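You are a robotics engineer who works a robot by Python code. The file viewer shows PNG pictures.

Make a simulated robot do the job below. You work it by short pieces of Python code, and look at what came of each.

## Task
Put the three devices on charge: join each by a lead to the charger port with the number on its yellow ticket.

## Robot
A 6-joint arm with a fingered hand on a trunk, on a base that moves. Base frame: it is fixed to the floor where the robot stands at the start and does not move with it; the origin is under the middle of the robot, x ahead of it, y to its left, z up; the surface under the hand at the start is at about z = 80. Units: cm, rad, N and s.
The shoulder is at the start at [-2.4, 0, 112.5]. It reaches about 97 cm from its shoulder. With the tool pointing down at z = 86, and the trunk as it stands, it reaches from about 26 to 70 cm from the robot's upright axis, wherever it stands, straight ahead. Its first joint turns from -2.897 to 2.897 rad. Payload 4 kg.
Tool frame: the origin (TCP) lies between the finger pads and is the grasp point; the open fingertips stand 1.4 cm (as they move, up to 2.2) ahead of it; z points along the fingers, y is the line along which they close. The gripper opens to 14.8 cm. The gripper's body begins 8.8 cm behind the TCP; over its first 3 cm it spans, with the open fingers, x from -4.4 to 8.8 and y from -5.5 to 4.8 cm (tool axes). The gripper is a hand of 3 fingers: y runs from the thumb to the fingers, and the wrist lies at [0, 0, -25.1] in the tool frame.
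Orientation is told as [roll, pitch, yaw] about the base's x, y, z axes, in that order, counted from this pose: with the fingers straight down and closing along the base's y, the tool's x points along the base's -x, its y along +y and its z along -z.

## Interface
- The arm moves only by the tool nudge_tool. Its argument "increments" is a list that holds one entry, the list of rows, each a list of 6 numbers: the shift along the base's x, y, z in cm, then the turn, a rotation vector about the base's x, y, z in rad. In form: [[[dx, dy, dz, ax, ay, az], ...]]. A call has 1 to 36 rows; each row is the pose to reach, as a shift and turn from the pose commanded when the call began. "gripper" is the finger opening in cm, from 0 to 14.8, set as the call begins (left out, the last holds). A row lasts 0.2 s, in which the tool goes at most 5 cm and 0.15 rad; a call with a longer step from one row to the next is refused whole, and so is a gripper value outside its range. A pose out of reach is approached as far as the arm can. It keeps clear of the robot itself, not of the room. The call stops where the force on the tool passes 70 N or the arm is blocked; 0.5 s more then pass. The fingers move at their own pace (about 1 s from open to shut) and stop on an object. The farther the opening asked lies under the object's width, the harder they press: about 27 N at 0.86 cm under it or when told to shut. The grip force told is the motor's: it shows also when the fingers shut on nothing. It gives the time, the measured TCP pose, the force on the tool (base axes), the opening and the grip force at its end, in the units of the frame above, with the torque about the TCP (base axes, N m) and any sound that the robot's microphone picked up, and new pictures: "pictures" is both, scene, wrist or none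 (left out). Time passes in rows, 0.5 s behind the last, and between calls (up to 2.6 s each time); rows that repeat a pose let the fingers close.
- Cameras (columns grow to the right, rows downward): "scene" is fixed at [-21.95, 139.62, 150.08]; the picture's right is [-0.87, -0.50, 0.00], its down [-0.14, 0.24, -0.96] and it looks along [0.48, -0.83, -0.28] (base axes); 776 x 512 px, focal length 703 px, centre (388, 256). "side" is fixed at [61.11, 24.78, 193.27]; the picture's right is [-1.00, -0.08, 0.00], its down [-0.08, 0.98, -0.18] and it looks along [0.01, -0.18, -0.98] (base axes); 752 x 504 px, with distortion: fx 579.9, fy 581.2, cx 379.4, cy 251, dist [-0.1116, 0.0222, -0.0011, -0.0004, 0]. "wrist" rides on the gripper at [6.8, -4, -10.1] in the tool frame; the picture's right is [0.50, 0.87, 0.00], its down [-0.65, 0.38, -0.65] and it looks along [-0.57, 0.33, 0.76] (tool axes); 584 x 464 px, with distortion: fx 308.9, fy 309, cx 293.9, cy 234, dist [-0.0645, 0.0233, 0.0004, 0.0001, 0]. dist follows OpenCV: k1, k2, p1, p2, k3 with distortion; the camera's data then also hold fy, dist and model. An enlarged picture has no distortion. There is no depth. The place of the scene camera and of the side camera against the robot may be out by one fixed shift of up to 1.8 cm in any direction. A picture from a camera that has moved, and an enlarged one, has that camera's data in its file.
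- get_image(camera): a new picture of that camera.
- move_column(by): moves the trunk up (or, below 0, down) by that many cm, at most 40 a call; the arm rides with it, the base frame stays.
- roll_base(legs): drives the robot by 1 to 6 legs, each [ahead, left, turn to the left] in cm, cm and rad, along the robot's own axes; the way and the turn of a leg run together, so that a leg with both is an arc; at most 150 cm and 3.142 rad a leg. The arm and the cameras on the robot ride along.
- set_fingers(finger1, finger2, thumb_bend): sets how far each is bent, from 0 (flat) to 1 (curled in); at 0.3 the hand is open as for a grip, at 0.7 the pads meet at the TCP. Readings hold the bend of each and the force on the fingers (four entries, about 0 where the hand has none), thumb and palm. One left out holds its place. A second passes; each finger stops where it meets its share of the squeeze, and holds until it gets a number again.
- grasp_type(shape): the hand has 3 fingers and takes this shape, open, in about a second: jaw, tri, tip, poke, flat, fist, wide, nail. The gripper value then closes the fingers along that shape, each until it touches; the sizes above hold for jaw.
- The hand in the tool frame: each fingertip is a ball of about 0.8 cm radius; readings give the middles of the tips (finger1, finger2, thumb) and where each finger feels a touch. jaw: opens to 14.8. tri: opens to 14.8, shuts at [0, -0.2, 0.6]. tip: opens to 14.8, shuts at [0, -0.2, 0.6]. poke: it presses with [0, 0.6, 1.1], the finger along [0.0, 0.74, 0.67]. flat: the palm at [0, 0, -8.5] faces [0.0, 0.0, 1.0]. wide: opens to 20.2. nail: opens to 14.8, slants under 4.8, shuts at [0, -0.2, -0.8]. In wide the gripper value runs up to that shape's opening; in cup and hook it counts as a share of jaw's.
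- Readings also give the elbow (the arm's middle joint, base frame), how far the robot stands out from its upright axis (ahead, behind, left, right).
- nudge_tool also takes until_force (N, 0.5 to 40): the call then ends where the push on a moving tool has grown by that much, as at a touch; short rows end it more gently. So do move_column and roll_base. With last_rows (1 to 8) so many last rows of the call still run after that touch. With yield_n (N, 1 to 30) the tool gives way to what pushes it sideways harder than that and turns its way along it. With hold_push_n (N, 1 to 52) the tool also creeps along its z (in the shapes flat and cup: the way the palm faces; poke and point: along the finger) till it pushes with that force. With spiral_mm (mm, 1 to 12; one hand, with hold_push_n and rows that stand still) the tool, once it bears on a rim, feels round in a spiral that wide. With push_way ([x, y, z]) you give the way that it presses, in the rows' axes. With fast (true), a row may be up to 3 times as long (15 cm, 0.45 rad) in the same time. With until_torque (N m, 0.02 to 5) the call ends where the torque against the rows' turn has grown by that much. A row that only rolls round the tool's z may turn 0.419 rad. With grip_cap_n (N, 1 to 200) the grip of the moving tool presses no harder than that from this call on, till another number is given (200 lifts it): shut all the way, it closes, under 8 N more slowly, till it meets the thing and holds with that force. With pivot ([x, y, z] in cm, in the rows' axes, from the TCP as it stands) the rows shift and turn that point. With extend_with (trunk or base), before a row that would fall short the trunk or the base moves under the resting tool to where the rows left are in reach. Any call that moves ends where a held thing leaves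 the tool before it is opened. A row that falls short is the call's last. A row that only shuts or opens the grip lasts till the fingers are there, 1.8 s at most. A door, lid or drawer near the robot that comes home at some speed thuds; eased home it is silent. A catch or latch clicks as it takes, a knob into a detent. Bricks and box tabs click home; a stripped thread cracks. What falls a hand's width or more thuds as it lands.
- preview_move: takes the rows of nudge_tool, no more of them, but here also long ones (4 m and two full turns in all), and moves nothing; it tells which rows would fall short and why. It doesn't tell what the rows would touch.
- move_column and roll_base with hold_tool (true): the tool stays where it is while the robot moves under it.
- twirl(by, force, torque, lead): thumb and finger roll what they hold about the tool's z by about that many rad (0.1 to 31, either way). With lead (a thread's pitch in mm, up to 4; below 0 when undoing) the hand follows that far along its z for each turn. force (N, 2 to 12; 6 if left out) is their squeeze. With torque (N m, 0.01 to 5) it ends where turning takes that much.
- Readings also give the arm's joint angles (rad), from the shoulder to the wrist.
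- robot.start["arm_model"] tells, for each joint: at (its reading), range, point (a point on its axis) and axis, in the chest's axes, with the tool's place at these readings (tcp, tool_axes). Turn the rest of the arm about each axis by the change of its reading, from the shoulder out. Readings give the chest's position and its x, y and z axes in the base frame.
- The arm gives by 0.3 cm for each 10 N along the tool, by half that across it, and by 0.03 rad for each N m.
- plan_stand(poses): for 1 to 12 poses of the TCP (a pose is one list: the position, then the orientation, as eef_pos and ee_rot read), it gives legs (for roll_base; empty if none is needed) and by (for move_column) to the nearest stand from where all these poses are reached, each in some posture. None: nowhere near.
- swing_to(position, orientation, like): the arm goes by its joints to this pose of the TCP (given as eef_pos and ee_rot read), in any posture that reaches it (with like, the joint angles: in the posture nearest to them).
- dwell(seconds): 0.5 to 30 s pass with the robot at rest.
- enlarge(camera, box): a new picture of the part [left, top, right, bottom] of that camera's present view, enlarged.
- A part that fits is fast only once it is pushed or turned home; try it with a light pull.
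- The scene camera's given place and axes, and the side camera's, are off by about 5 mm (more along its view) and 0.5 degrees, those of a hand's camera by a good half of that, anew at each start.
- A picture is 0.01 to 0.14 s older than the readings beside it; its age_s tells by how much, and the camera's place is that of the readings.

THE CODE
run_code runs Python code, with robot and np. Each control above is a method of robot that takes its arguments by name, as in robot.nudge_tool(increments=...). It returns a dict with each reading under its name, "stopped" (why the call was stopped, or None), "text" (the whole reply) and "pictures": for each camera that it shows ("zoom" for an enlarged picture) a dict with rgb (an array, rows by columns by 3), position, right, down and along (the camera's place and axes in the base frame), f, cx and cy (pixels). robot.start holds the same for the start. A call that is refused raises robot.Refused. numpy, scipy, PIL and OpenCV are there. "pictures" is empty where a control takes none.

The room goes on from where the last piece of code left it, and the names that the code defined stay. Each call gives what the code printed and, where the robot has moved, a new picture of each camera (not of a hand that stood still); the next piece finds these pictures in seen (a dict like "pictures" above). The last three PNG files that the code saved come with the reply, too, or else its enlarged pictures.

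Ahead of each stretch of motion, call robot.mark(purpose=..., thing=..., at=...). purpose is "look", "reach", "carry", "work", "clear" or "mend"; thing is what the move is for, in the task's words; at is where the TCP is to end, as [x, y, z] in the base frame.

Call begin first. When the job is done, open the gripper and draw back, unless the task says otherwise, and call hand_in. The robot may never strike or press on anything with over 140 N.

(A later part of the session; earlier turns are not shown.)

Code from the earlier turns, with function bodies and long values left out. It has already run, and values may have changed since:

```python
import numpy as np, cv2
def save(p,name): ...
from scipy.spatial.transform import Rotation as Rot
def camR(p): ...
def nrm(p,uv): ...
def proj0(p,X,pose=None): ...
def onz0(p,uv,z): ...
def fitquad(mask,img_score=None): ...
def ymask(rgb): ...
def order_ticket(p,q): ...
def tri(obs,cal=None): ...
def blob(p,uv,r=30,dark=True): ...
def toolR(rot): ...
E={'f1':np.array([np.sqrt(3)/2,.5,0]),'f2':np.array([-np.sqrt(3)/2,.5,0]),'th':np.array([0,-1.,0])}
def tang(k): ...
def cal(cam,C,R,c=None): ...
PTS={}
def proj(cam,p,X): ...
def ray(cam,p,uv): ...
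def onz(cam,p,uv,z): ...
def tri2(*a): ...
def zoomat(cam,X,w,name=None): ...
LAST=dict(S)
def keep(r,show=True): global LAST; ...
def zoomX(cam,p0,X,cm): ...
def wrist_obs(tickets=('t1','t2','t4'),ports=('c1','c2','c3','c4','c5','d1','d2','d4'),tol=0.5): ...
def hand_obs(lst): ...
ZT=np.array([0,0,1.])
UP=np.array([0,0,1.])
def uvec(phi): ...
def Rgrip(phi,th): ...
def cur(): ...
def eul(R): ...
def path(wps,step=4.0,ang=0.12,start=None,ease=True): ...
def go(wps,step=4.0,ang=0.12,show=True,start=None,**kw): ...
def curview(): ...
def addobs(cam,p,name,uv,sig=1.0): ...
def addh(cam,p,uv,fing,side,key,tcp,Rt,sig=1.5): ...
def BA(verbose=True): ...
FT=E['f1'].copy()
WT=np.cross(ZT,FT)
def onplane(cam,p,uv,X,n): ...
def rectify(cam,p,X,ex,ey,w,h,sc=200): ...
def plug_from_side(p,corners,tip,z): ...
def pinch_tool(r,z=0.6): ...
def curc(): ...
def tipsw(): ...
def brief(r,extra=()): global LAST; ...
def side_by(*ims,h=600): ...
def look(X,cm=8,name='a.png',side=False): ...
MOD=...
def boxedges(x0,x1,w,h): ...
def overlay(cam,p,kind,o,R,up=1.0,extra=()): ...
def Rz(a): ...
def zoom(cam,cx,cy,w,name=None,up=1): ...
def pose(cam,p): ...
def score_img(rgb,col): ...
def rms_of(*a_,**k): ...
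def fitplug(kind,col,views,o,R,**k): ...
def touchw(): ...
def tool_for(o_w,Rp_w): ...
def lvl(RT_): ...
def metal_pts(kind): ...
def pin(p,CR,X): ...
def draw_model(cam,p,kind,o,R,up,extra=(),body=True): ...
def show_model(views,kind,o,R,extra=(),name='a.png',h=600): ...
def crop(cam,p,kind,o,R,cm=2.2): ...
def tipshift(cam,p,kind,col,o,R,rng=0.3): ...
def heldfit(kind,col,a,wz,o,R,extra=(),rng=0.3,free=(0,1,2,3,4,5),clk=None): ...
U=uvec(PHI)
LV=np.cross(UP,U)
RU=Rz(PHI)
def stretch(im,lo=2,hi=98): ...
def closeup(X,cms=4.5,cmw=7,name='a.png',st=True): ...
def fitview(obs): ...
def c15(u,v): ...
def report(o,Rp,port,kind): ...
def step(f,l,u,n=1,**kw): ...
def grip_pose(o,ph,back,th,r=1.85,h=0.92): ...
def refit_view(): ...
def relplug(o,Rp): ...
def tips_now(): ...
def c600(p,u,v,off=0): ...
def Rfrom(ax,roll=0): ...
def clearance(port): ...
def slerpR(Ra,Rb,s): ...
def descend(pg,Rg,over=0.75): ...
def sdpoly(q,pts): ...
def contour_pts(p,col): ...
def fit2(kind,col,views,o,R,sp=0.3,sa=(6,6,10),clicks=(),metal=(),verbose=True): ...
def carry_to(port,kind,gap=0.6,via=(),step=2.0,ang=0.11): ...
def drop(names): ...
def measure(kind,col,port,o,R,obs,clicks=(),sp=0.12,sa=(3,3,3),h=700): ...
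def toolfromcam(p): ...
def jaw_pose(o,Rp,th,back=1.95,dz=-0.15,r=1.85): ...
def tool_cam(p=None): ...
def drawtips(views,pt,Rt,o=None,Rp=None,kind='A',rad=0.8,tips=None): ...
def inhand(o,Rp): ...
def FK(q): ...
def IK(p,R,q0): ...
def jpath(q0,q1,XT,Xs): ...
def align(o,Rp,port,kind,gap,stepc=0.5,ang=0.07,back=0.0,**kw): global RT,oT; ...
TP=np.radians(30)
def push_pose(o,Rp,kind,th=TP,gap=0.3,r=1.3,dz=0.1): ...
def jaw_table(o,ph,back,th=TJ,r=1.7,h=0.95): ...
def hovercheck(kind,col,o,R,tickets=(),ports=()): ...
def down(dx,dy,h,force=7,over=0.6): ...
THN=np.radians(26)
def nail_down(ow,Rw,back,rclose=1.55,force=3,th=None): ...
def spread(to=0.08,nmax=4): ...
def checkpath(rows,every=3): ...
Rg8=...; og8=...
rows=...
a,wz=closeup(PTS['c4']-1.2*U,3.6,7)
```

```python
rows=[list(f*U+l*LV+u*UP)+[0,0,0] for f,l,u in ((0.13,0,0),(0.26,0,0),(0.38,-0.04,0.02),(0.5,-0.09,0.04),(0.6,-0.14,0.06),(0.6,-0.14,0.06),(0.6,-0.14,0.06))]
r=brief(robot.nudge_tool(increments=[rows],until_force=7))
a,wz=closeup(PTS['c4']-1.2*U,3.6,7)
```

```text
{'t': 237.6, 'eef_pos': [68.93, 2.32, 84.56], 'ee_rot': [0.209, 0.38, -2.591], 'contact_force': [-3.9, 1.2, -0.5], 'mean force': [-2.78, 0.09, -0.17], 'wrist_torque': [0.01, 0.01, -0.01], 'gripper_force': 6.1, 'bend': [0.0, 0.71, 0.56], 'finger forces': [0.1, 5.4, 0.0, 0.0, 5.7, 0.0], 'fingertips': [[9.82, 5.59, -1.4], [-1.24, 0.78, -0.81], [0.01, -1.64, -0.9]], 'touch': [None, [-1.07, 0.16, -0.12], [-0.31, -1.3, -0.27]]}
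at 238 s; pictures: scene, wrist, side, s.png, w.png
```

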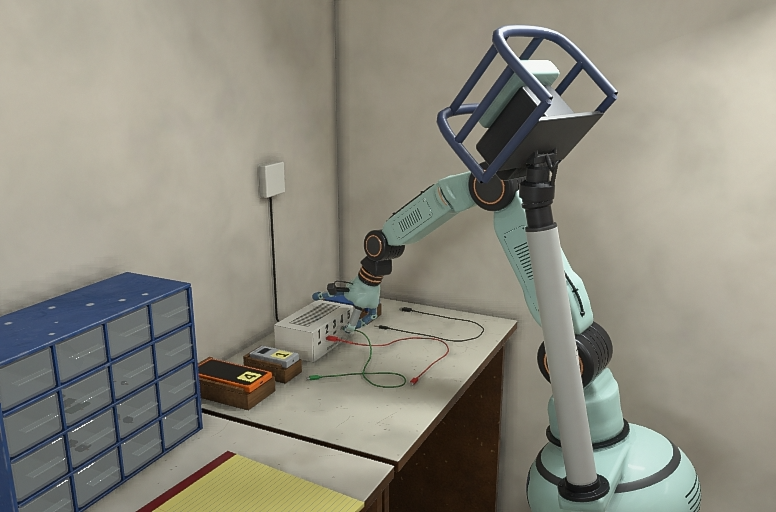

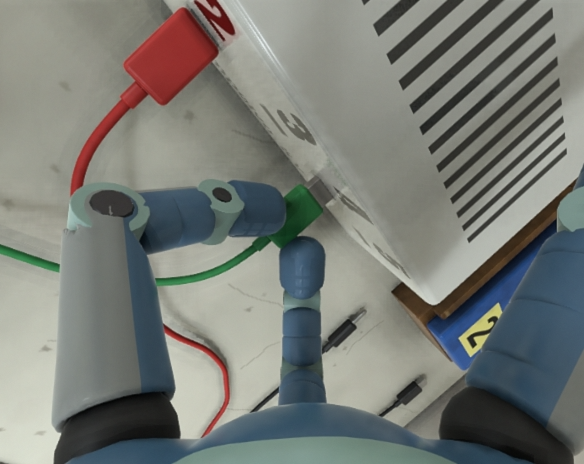

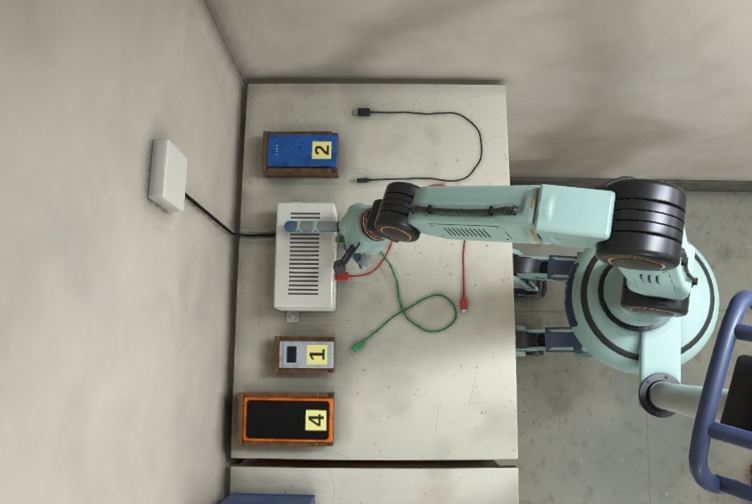

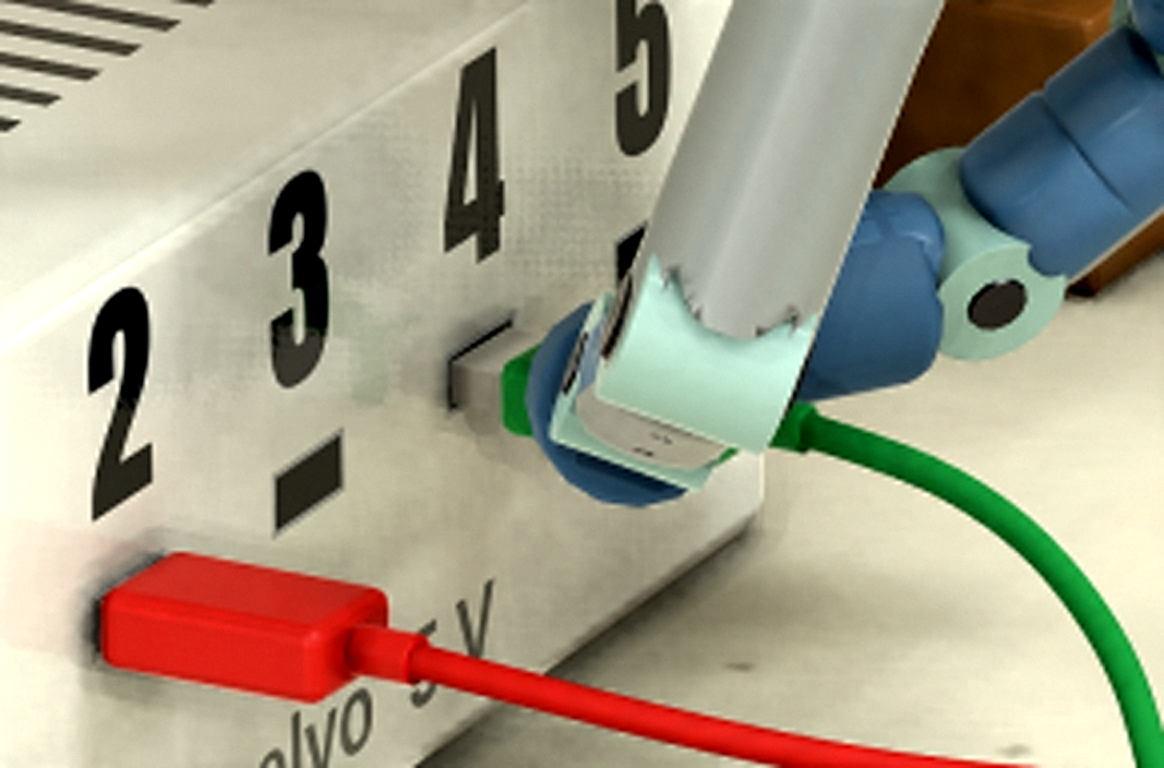

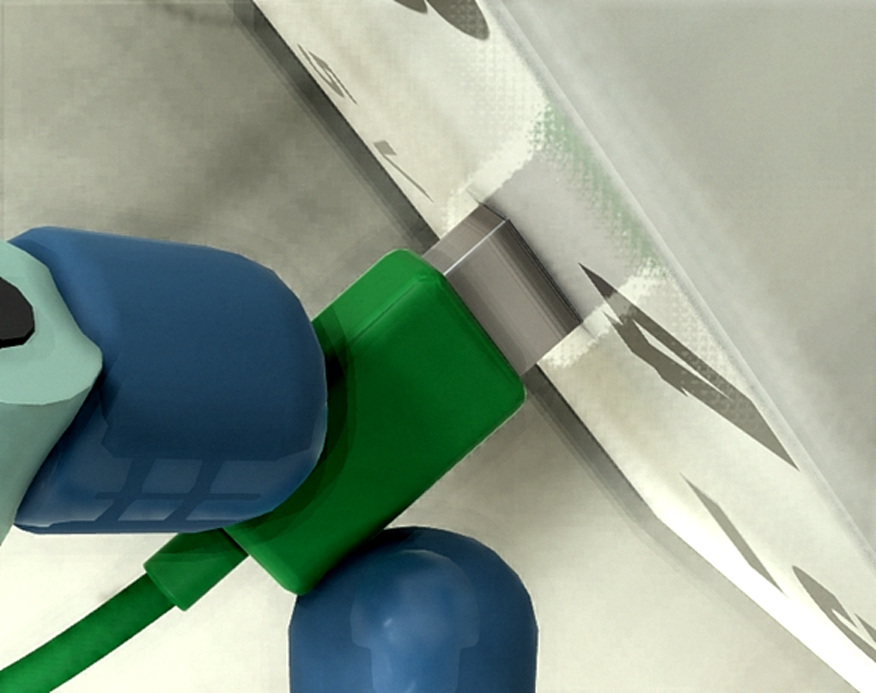

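```python
og10,Rg10=measure('A','green','c4',PTS['c4']-0.66*U,RU,[(wz,PTS['c5'],c15(730,533))],clicks=[('scene',a,(-3.3,0,0),c15(808,427))],sa=(3,3,4),sp=0.2)
inhand(og10,Rg10)
```

```text
view e [ 0.179  0.011  0.032 -0.    -0.     0.   ] res [ 0.003 -0.002]
plug o [69.863  2.445 84.164] rpy [0.2 0.9 2.7] sd [0.01 0.02 0.03] [2.5 0.9 0.8] n,rms [(11, 0.005), (94, 0.005)] clk [0.01 0.  ]
tip rel. port (ahead,left,up) [ 0.254 -0.035 -0.025] angles rel [ 0.2  0.9 -1.6]
tips [[8.75, -0.64, 6.64], [-1.85, -1.33, 0.91], [-1.85, 1.39, 0.98]]
touch [[-1.66, -0.71, 0.23], [-1.7, 0.94, 0.36]]
hand rel [  1.  -25.6  -3.6]
at 238 s; pictures: a.png
```

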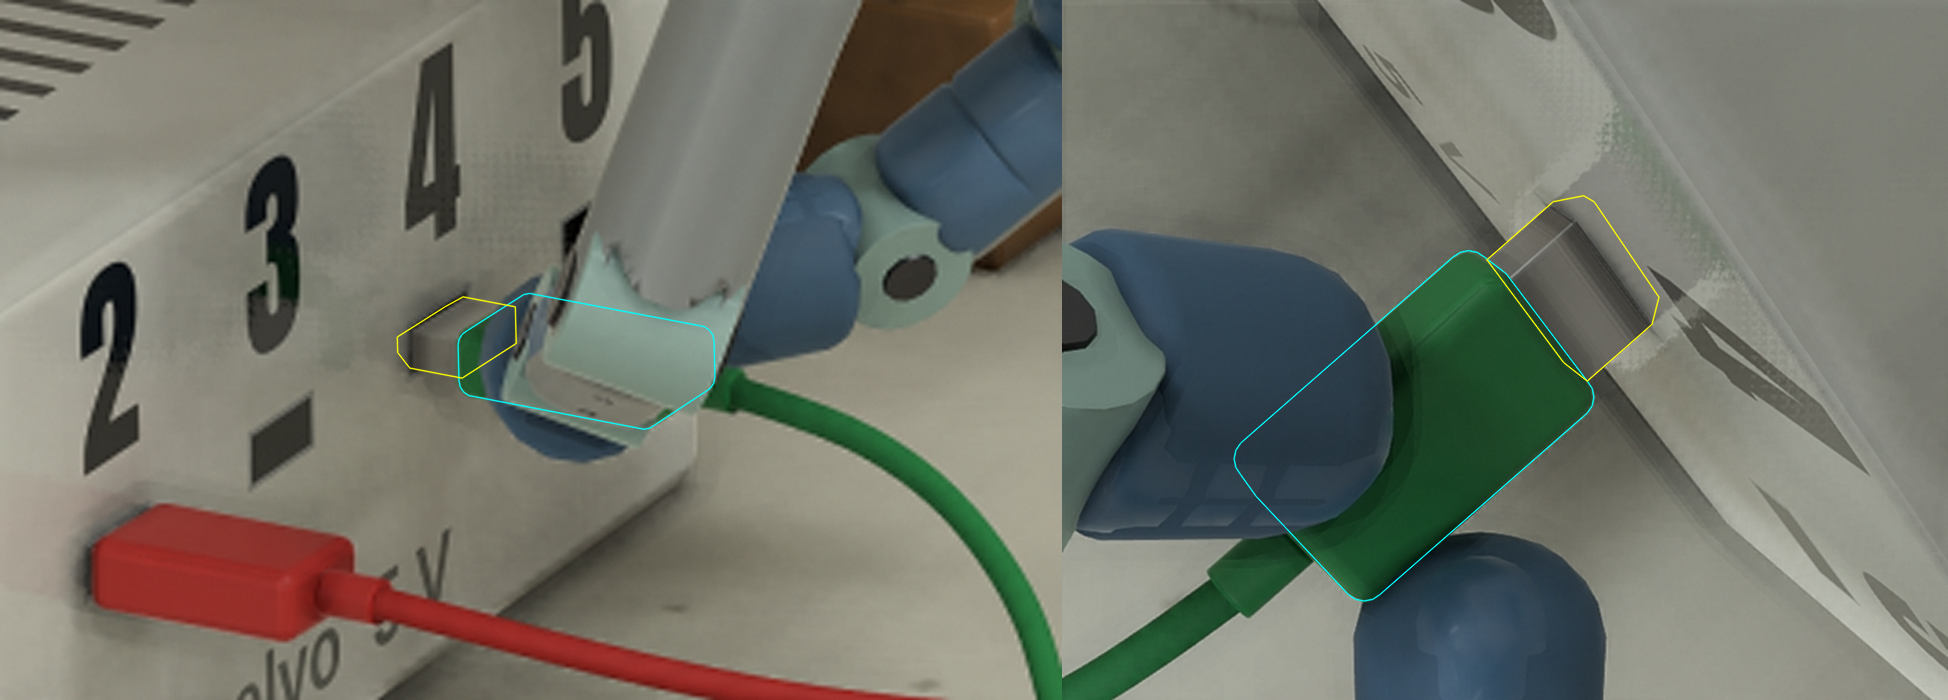

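```python
robot.mark(purpose='work',thing='green lead: press the big plug home in port 4 from behind',at=list(PTS['c4']-2.9*U+[0,0,0.8]))
rows=[list(-0.1*U)+[0,0,0],list(-0.17*U)+[0,0,0],list(-0.17*U)+[0,0,0],list(-0.17*U)+[0,0,0]]
r=brief(robot.nudge_tool(increments=[rows],grip_cap_n=1))
a,wz=closeup(PTS['c4']-1.7*U,3.6,8)
```

```text
{'t': 238.5, 'eef_pos': [68.76, 2.39, 84.64], 'ee_rot': [0.21, 0.381, -2.59], 'contact_force': [-0.3, -0.2, -0.8], 'mean force': [-0.53, 0.32, 0.05], 'wrist_torque': [-0.01, -0.03, -0.02], 'gripper_force': 2.4, 'bend': [0.08, 0.71, 0.56], 'finger forces': [0.0, 2.6, 0.0, 0.0, 2.3, 0.0], 'fingertips': [[9.26, 5.32, -1.05], [-1.24, 0.78, -0.81], [0.01, -1.64, -0.9]], 'touch': [None, [-1.13, 0.21, -0.11], [-0.38, -1.3, -0.4]]}
at 239 s; pictures: scene, wrist, side, s.png, w.png
```

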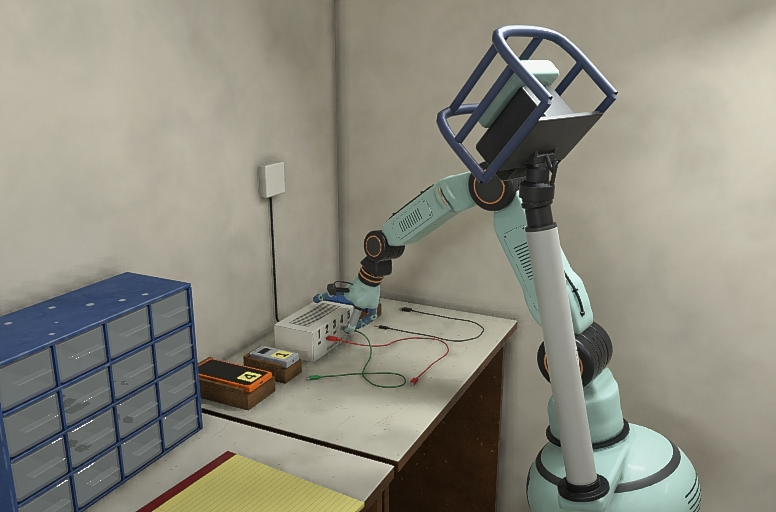

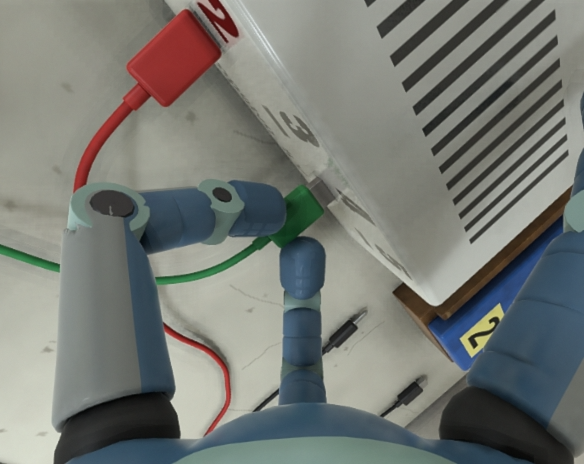

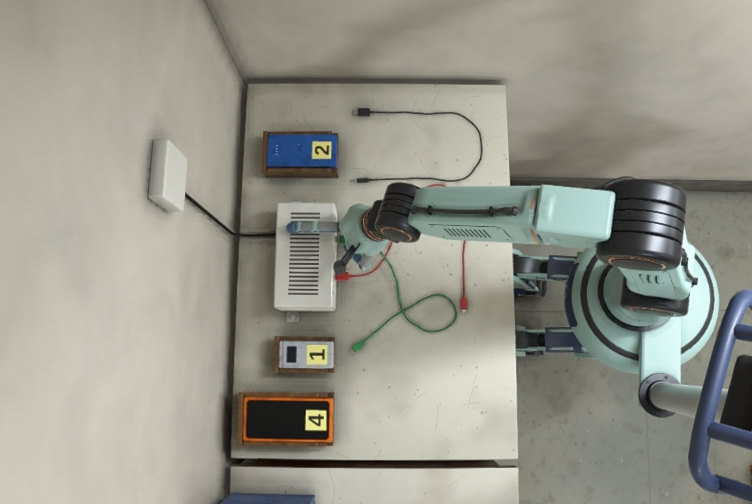

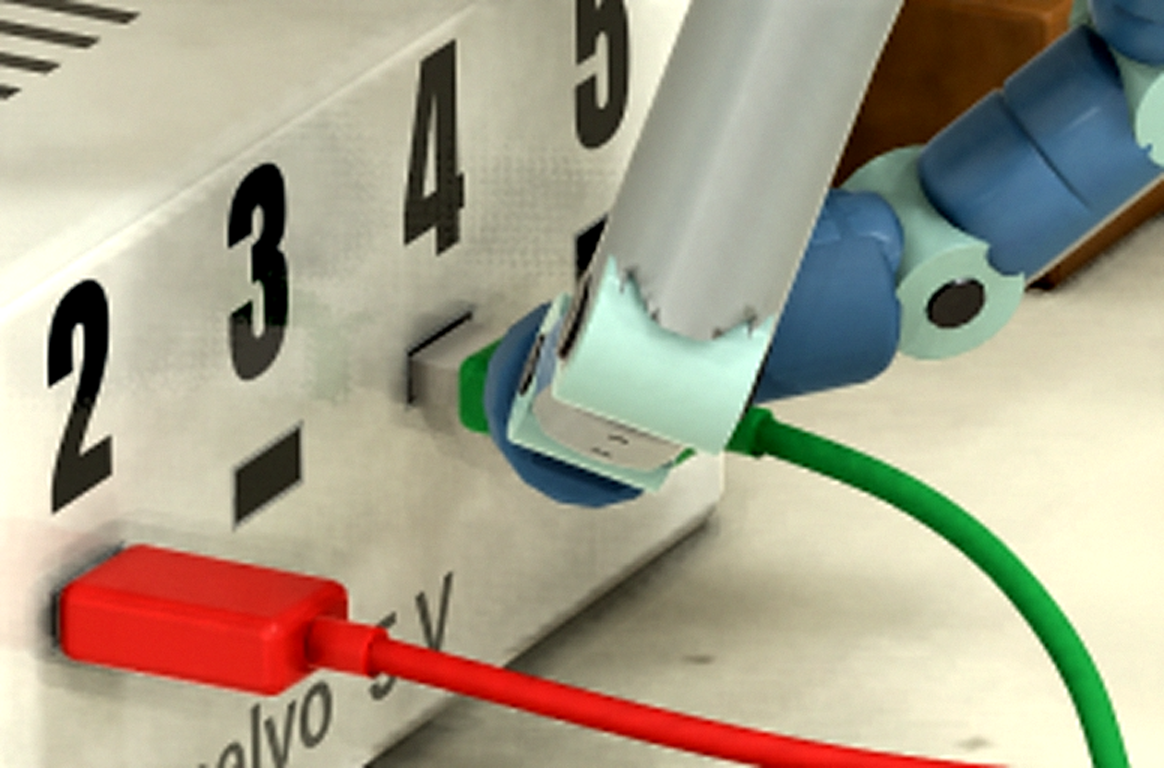

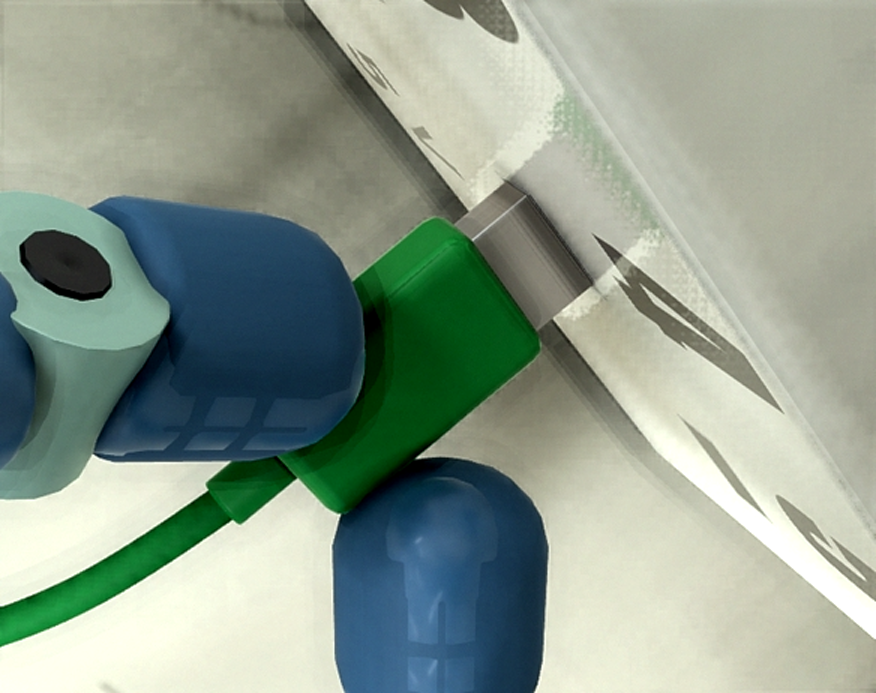

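```python
r=brief(robot.set_fingers(finger2=0.6,thumb_bend=0.6))
r=brief(robot.nudge_tool(increments=[[[0]*6]*2],grip_cap_n=200))
a,wz=closeup(PTS['c4']-1.7*U,3.6,8)
```

```text
{'t': 239.8, 'eef_pos': [68.75, 2.39, 84.62], 'ee_rot': [0.21, 0.378, -2.59], 'contact_force': [0.5, -0.4, -0.4], 'mean force': [-0.32, -0.17, -0.06], 'wrist_torque': [0.0, 0.01, -0.02], 'gripper_force': 0.4, 'bend': [0.04, 0.68, 0.56], 'finger forces': [0.1, 0.0, 0.0, 0.0, 0.1, 0.1], 'fingertips': [[9.59, 5.45, -1.23], [-1.63, 1.03, -0.6], [0.01, -1.64, -0.9]]}
{'t': 240.7, 'eef_pos': [68.75, 2.39, 84.62], 'ee_rot': [0.21, 0.378, -2.59], 'contact_force': [0.2, -0.4, -0.2], 'mean force': [-0.03, 0.19, 0.26], 'wrist_torque': [-0.01, -0.02, 0.03], 'gripper_force': 0.0, 'bend': [0.03, 0.6, 0.56], 'finger forces': [0.0, 0.1, 0.1, 0.1, 0.1, 0.0], 'fingertips': [[9.72, 5.54, -1.3], [-2.52, 1.54, 0.23], [-0.01, -1.46, -0.82]]}
at 241 s; pictures: scene, wrist, side, s.png, w.png
```

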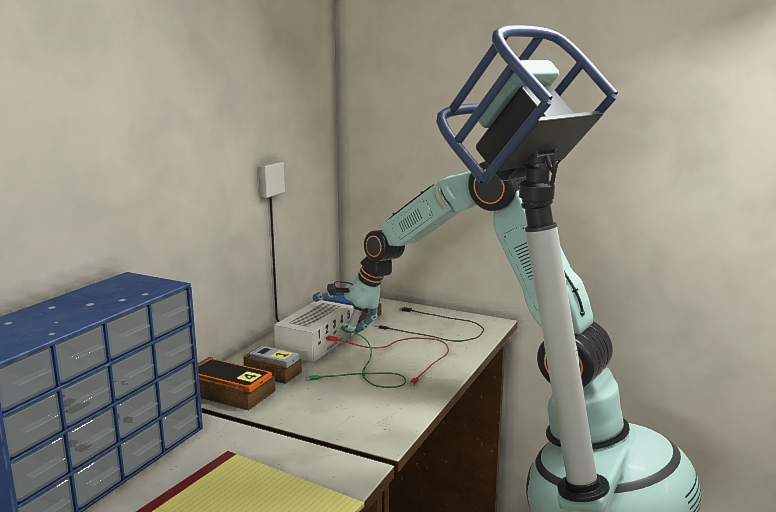

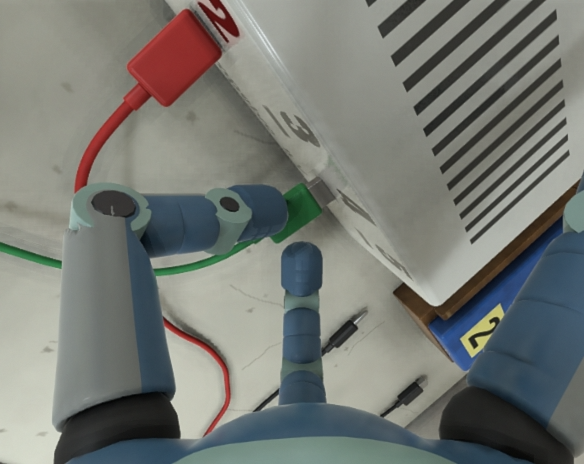

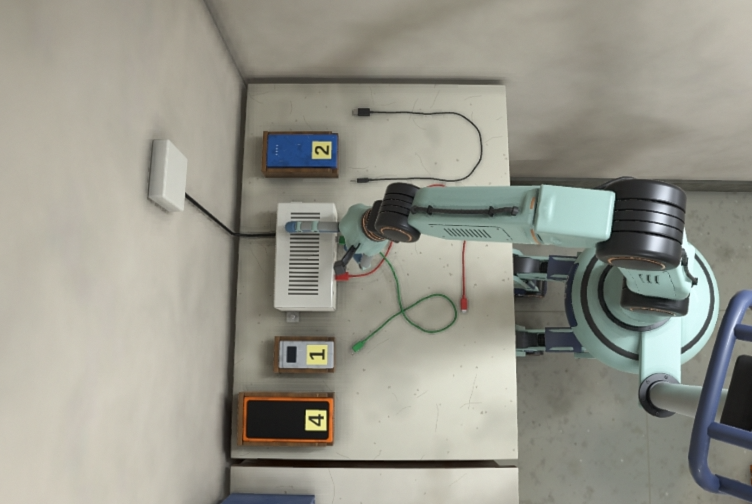

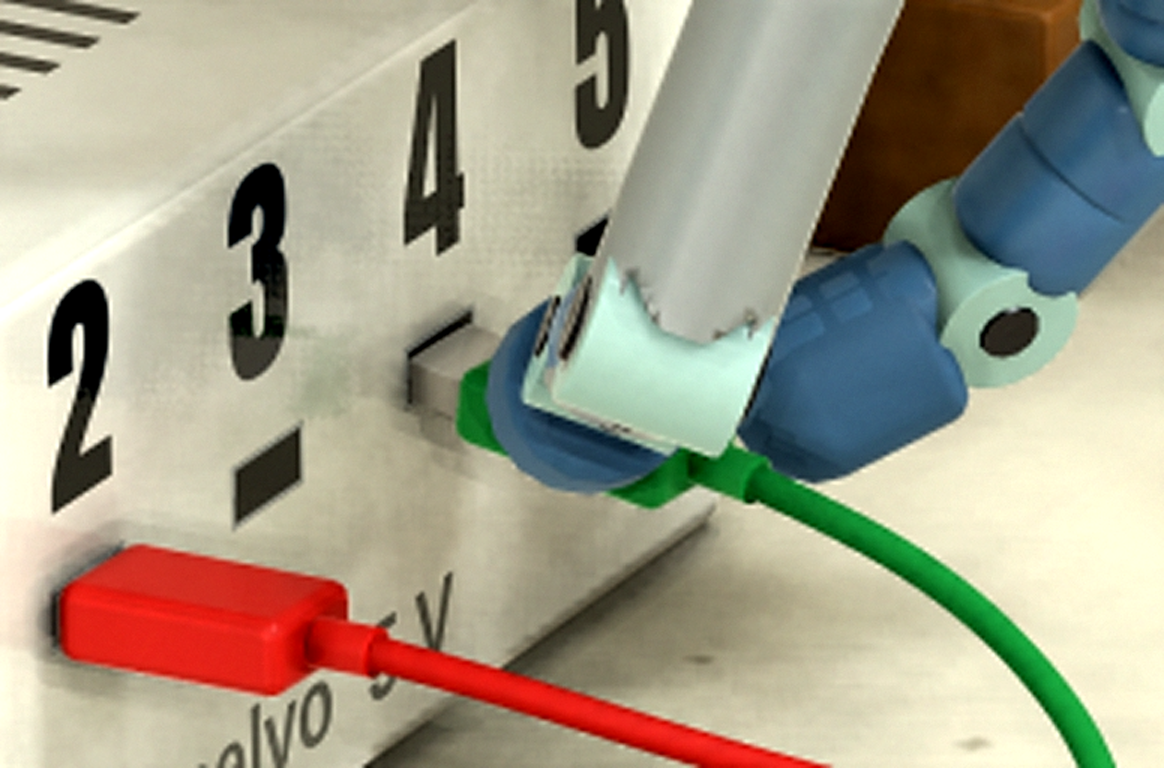

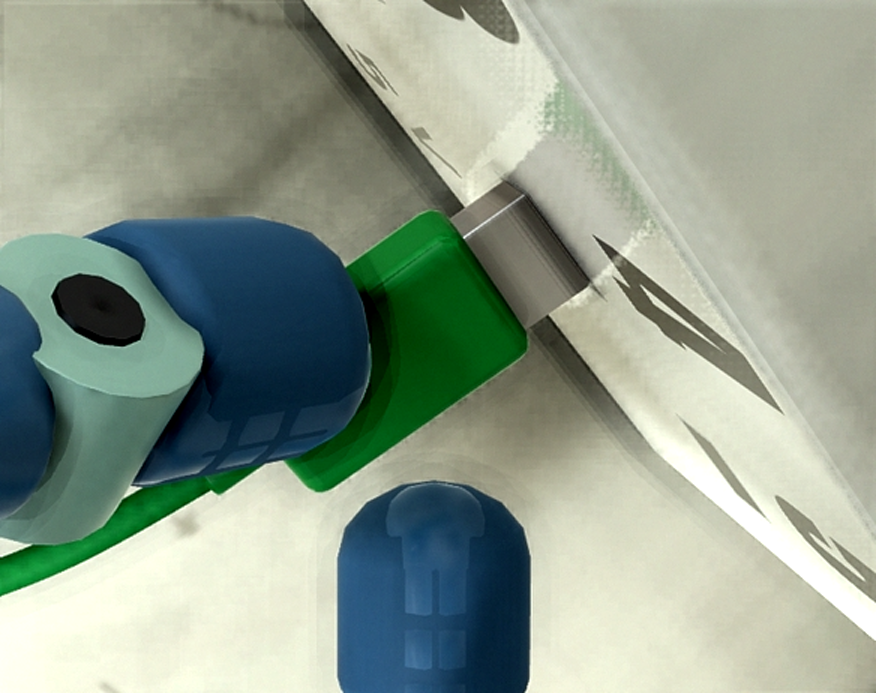

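```python
a,wz=closeup(PTS['c4']-1.7*U,3.6,8)
og11,Rg11=measure('A','green','c4',PTS['c4']-0.68*U-0.12*UP,RU@Rot.from_euler('y',-9,degrees=True).as_matrix(),[(wz,PTS['c5'],c15(723,468))],clicks=[('scene',a,(-3.3,0,0),c15(757,480))],sa=(5,4,5),sp=0.2)
inhand(og11,Rg11)
```

```text
view e [ 0.213 -0.036  0.084 -0.    -0.     0.   ] res [ 0.005 -0.002]
plug o [69.856  2.479 84.007] rpy [ 1.9 -6.9 -0. ] sd [0.01 0.02 0.03] [2.5 0.8 0.7] n,rms [(42, 0.008), (115, 0.01)] clk [ 0. -0.]
tip rel. port (ahead,left,up) [ 0.241 -0.042 -0.058] angles rel [ 1.9 -6.9 -4.3]
tips [[9.49, -0.07, 5.2], [-2.08, -2.71, -0.04], [-1.72, 1.16, 1.1]]
hand rel [ -1.1 -17.7  -0.2]
at 241 s; pictures: s.png, w.png, a.png
```

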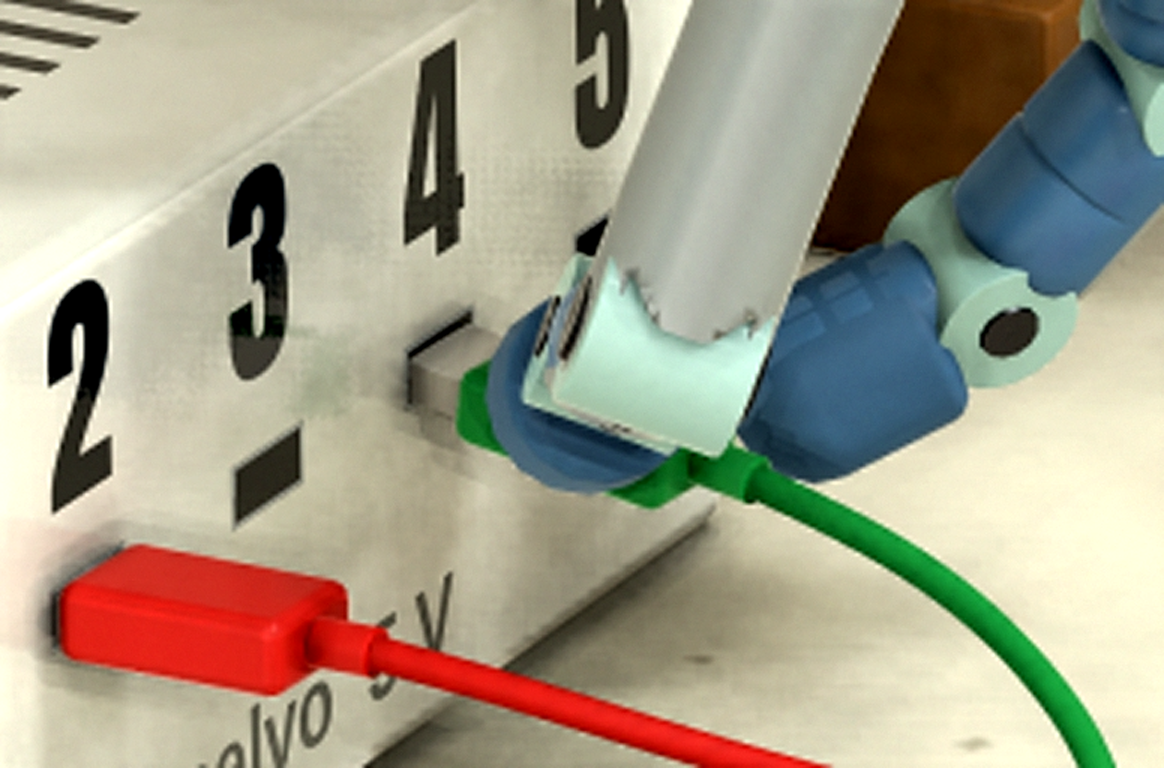

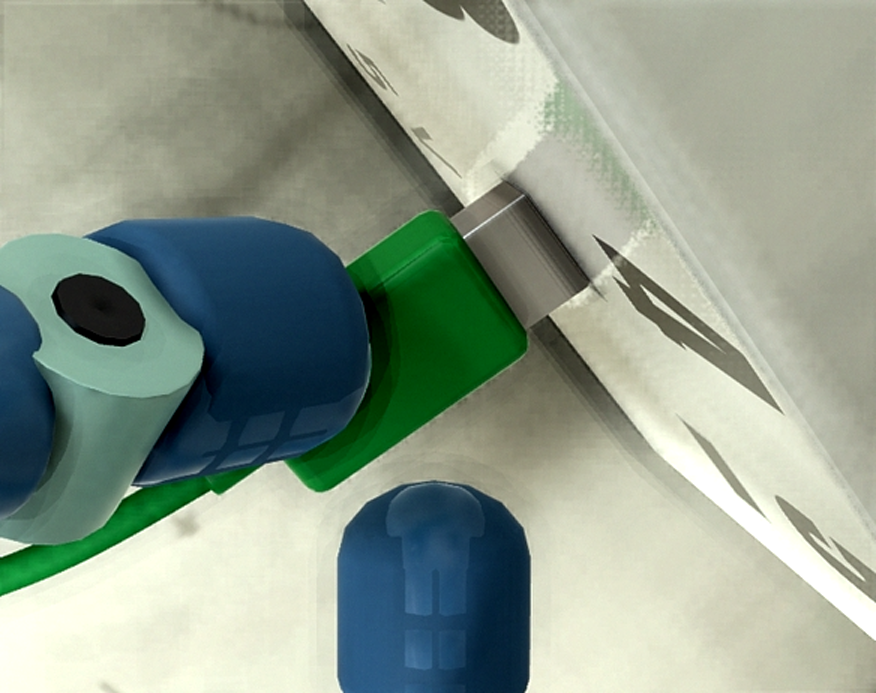

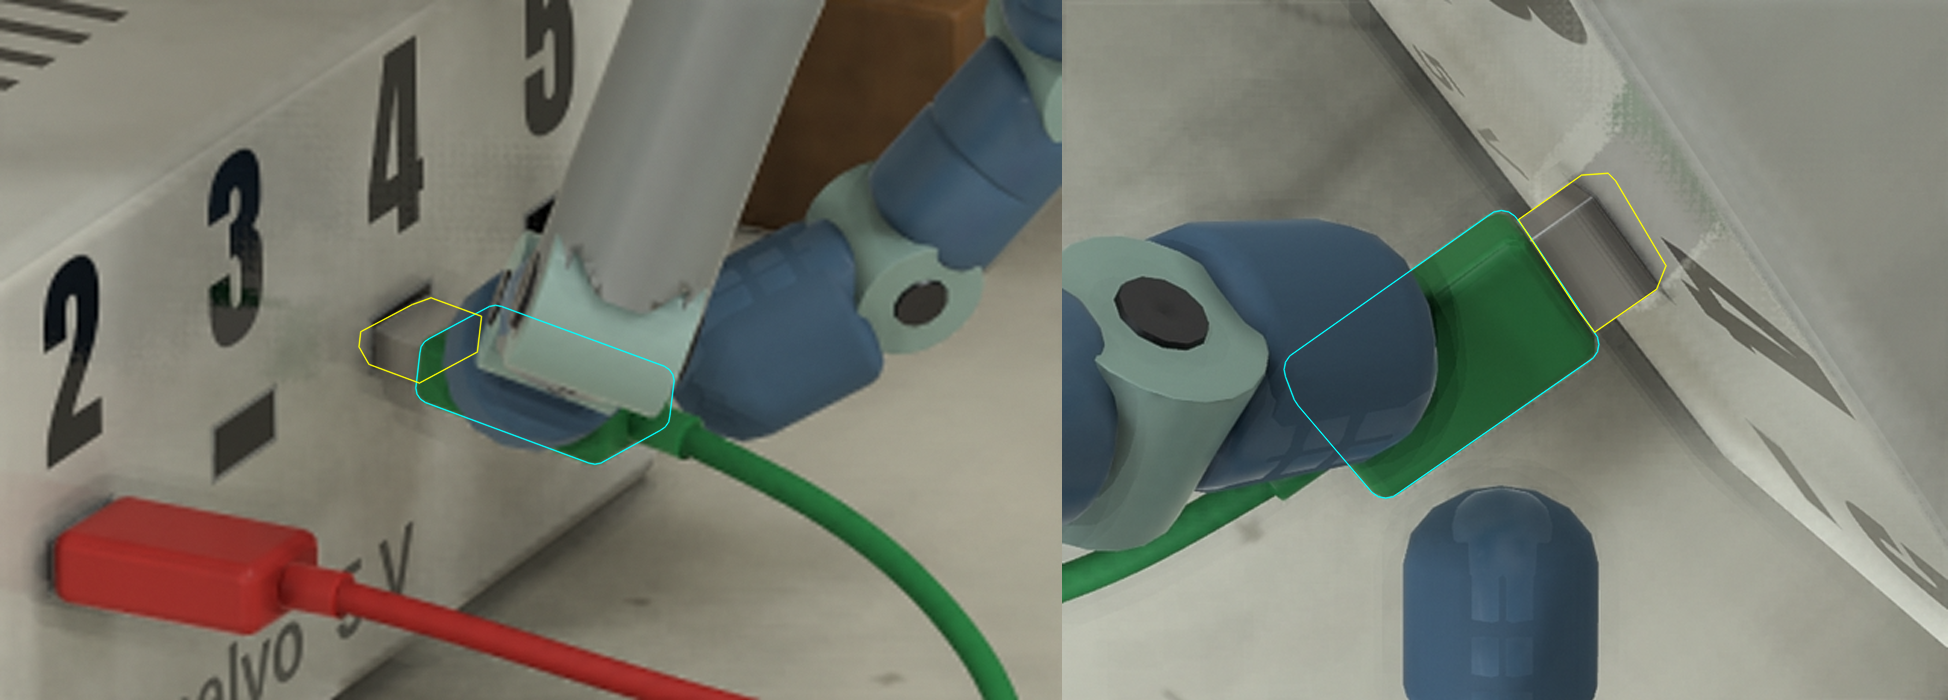

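```python
import inspect
print(LAST['text'])
print(MOD,PTS,TP,THN,FT,WT,ZT,E)
a,wz=closeup(og11-1.0*U,cms=7,cmw=9)
```

```text
t: 240.7
eef_pos: [68.75, 2.39, 84.62]
ee_rot: [0.21, 0.378, -2.59]
contact_force: [0.2, -0.4, -0.2]
mean force: [-0.03, 0.19, 0.26]
wrist_torque: [-0.01, -0.02, 0.03]
gripper_width: 10.55
gripper_force: 0.0
shape: fingers
bend: [0.03, 0.6, 0.56]
finger forces: [0.0, 0.1, 0.1, 0.1, 0.1, 0.0]
fingertips: [[9.72, 5.54, -1.3], [-2.52, 1.54, 0.23], [-0.01, -1.46, -0.82]]
joint angles: [0.113, 0.173, 0.0, 1.826, 0.176, 0.496, 0.815]
elbow: [28.99, 6.01, 125.4]
joints allow a turn about the tool's z of: [2.094, -3.84]
trunk travel left (down, up): [-7.6, 24.1]
robot x, y, heading: [13.65, 6.56, -0.003]
stands out: [66.0, 31.7, 35.2, 26.0]
chest position: [8.0, 7.15, 92.92]
chest axes: [[0.9741, -0.003, -0.226], [0.0031, 1.0, 0.0], [0.226, -0.0007, 0.9741]]
{'A': {'L': 2.6, 'w': 0.8, 'h': 0.4, 'l': 0.9, 'mw': 0.6, 'mh': 0.225, 'rad': 0.18, 'ch': 0.2, 'cy': 0.07, 'cz': 0.13}, 'C': {'L': 2.2, 'w': 0.62, 'h': 0.33, 'l': 0.66, 'mw': 0.42, 'mh': 0.13, 'rad': 0.17, 'ch': 0.18, 'cy': 0.08, 'cz': 0.07}, 'J': {'L': 2.4, 'w': 0.43, 'h': 0.43, 'l': 1.4, 'mw': 0.175, 'mh': 0.175, 'rad': 0.18, 'ch': 0.2, 'cy': 0.11, 'cz': 0.11}} {'c1': array([69.693, 13.282, 84.175]), 'c2': array([69.963,  9.695, 84.173]), 'c3': array([70.231,  6.106, 84.171]), 'c4': array([70.506,  2.503, 84.174]), 'c5': array([70.772, -1.091, 84.175]), 'd1': array([68.862, 24.558, 84.173]), 'd2': array([ 71.837, -15.337,  84.173]), 'd4': array([67.971, 36.53 , 84.173]), 't1fl': array([73.64 , 26.716, 85.093]), 't1fr': array([73.908, 23.139, 85.092]), 't1nl': array([69.867, 26.436, 85.096]), 't1nr': array([70.134, 22.858, 85.096]), 't2fl': array([ 76.597, -13.192,  84.999]), 't2fr': array([ 76.867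, -16.747,  84.997]), 't2nl': array([ 72.848, -13.475,  85.001]), 't2nr': array([ 73.118, -17.029,  84.999]), 't4fl': array([72.756, 38.685, 84.894]), 't4fr': array([73.022, 35.106, 84.894]), 't4nl': array([68.975, 38.405, 84.897]), 't4nr': array([69.242, 34.827, 84.896])} 0.5235987755982988 0.4537856055185257 [0.866 0.5   0.   ] [-0.5    0.866  0.   ] [0. 0. 1.] {'f1': array([0.866, 0.5  , 0.   ]), 'f2': array([-0.866,  0.5  ,  0.   ]), 'th': array([ 0., -1.,  0.])}
at 241 s; pictures: s.png, w.png
```

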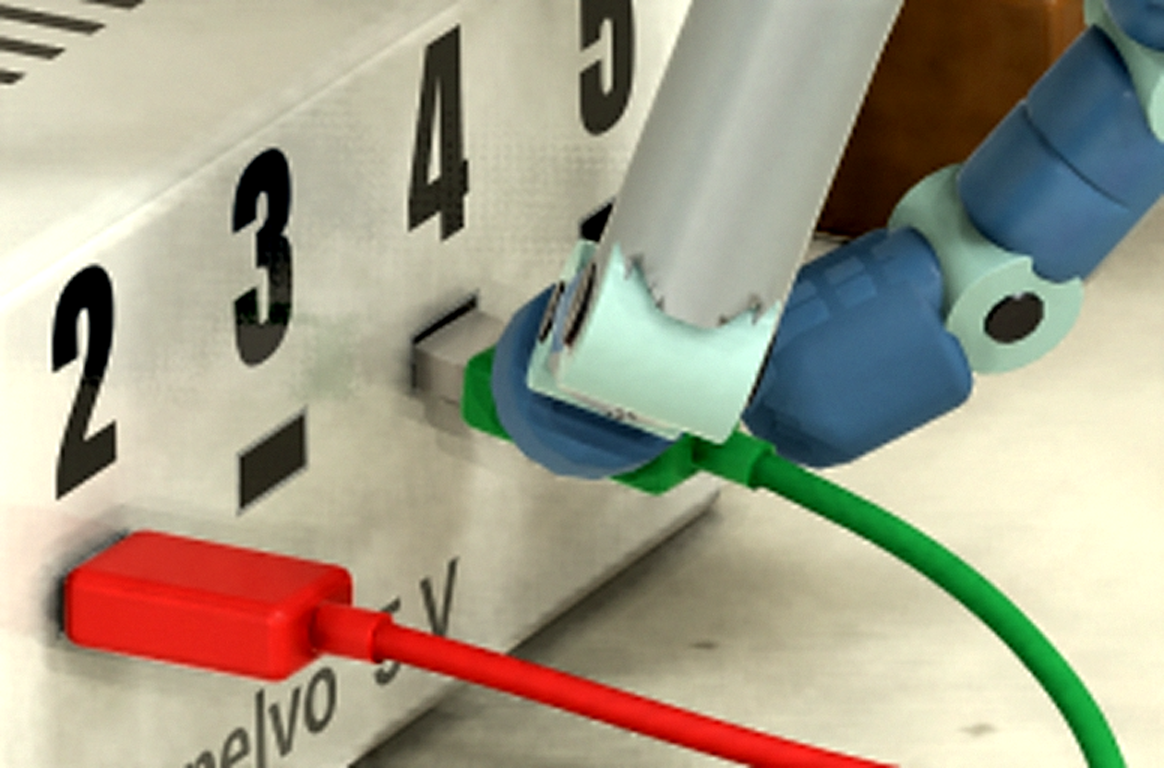

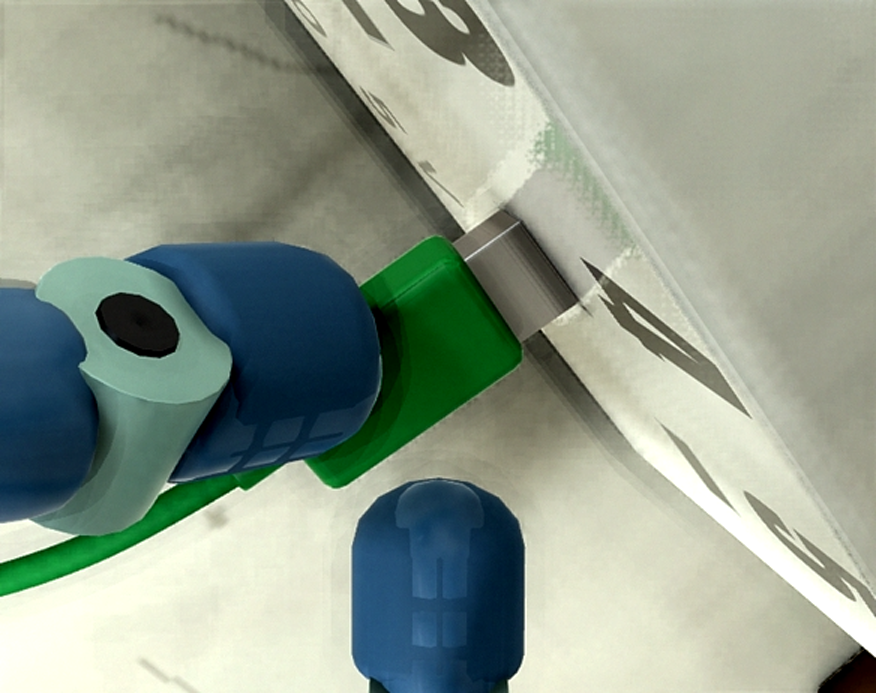

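```python
pp,Rpp=push_pose(og11,Rg11,'A',gap=0.35,dz=0.05)
p_,R_=tool_cam()
print(p_,pp,(pp-p_)@RU,Rot.from_matrix(Rpp@R_.T).as_rotvec())
rows=path([(p_+0.3*LV+0.7*UP-0.2*U,R_),(pp+2.0*UP+0.1*LV,Rpp)],step=1.0,ang=0.06,start=(p_,R_))
print(len(rows)); checkpath(rows,1)
for r_ in rows:
    Rr=Rot.from_rotvec(r_[3:]).as_matrix()@R_; print(np.round((p_+r_[:3]+np.array(LAST['fingertips'])@Rr.T-og11)@Rg11,2).tolist())
```

```text
[69.017  2.346 84.468] [66.47   2.421 84.588] [-2.534  0.265  0.12 ] [-0.013 -0.094  0.082]
6
wrist [[0.17, 0.5, 0.82], [0.17, 0.51, 0.83], [0.2, 0.49, 0.78], [0.26, 0.45, 0.68], [0.32, 0.41, 0.59], [0.36, 0.4, 0.55]] min|q5| 0.3952745132941056 max dq 0.09601935135322015
every row is in reach
fingertips at the last pose, as now bent (base frame): [[75.4, 3.2, 93.4], [65.5, 0.0, 85.7], [65.1, 3.7, 87.1]]
[[9.46, 0.09, 5.51], [-2.11, -2.55, 0.26], [-1.75, 1.32, 1.4]]
[[9.24, 0.26, 6.14], [-2.31, -2.39, 0.89], [-1.96, 1.48, 2.02]]
[[8.6, 0.47, 7.01], [-2.8, -2.41, 1.53], [-2.54, 1.47, 2.67]]
[[7.71, 0.76, 7.83], [-3.4, -2.46, 1.98], [-3.3, 1.42, 3.12]]
[[7.01, 0.98, 8.33], [-3.87, -2.53, 2.2], [-3.89, 1.36, 3.34]]
[[6.7, 1.07, 8.52], [-4.07, -2.56, 2.27], [-4.15, 1.33, 3.41]]
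at 241 s; pictures: scene, wrist, side
```

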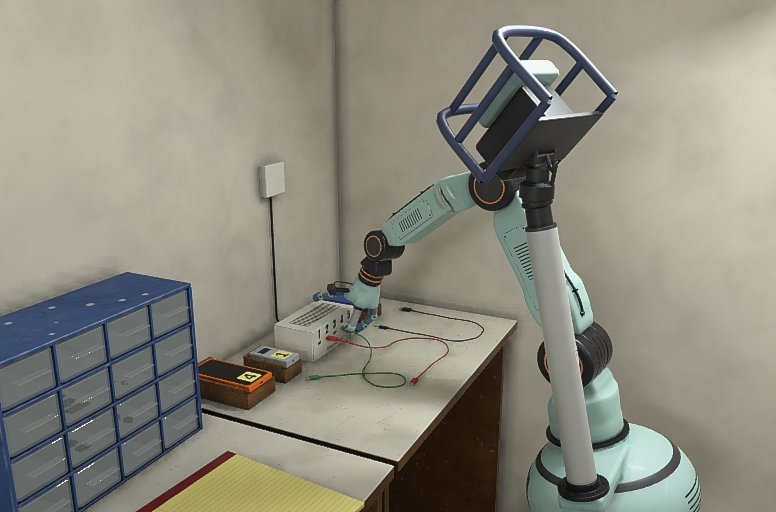

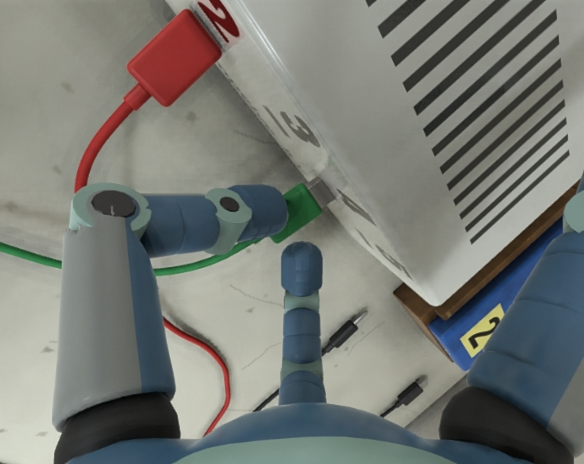

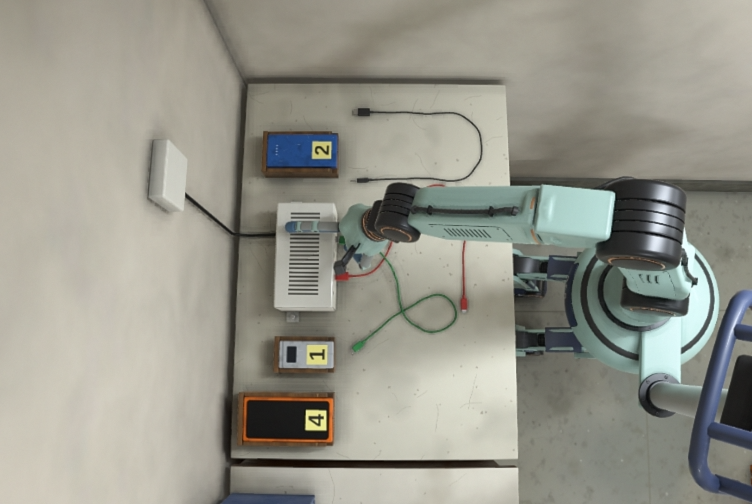

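```python
robot.mark(purpose='work',thing='green lead: press its plug home in charger port 4',at=[float(v) for v in pp+0.9*U])
brief(robot.nudge_tool(increments=[rows],until_force=6))
brief(robot.set_fingers(finger2=0.66,thumb_bend=0.5))
a,wz=closeup(og11-1.5*U,cms=9,cmw=11)
```

```text
{'t': 242.7, 'eef_pos': [66.17, 2.46, 86.72], 'ee_rot': [0.277, 0.445, -2.48], 'contact_force': [-0.1, 0.0, -1.2], 'wrist_torque': [-0.01, 0.02, 0.02], 'gripper_force': 0.0, 'bend': [0.03, 0.6, 0.56], 'finger forces': [0.1, 0.0, 0.0, 0.1, 0.0, 0.1], 'fingertips': [[9.72, 5.54, -1.3], [-2.3, 1.3, 0.64], [-0.01, -1.46, -0.82]]}
{'t': 243.6, 'eef_pos': [66.2, 2.45, 86.71], 'ee_rot': [0.275, 0.445, -2.482], 'contact_force': [0.3, -0.9, 0.0], 'mean force': [-0.21, 0.26, -0.25], 'wrist_torque': [0.0, -0.01, -0.03], 'gripper_force': 0.0, 'bend': [0.03, 0.66, 0.5], 'finger forces': [0.0, 0.1, 0.0, 0.0, 0.0, 0.0], 'fingertips': [[9.72, 5.54, -1.3], [-1.4, 0.73, 0.64], [0.01, -4.53, 0.55]]}
at 244 s; pictures: scene, wrist, side, s.png, w.png
```

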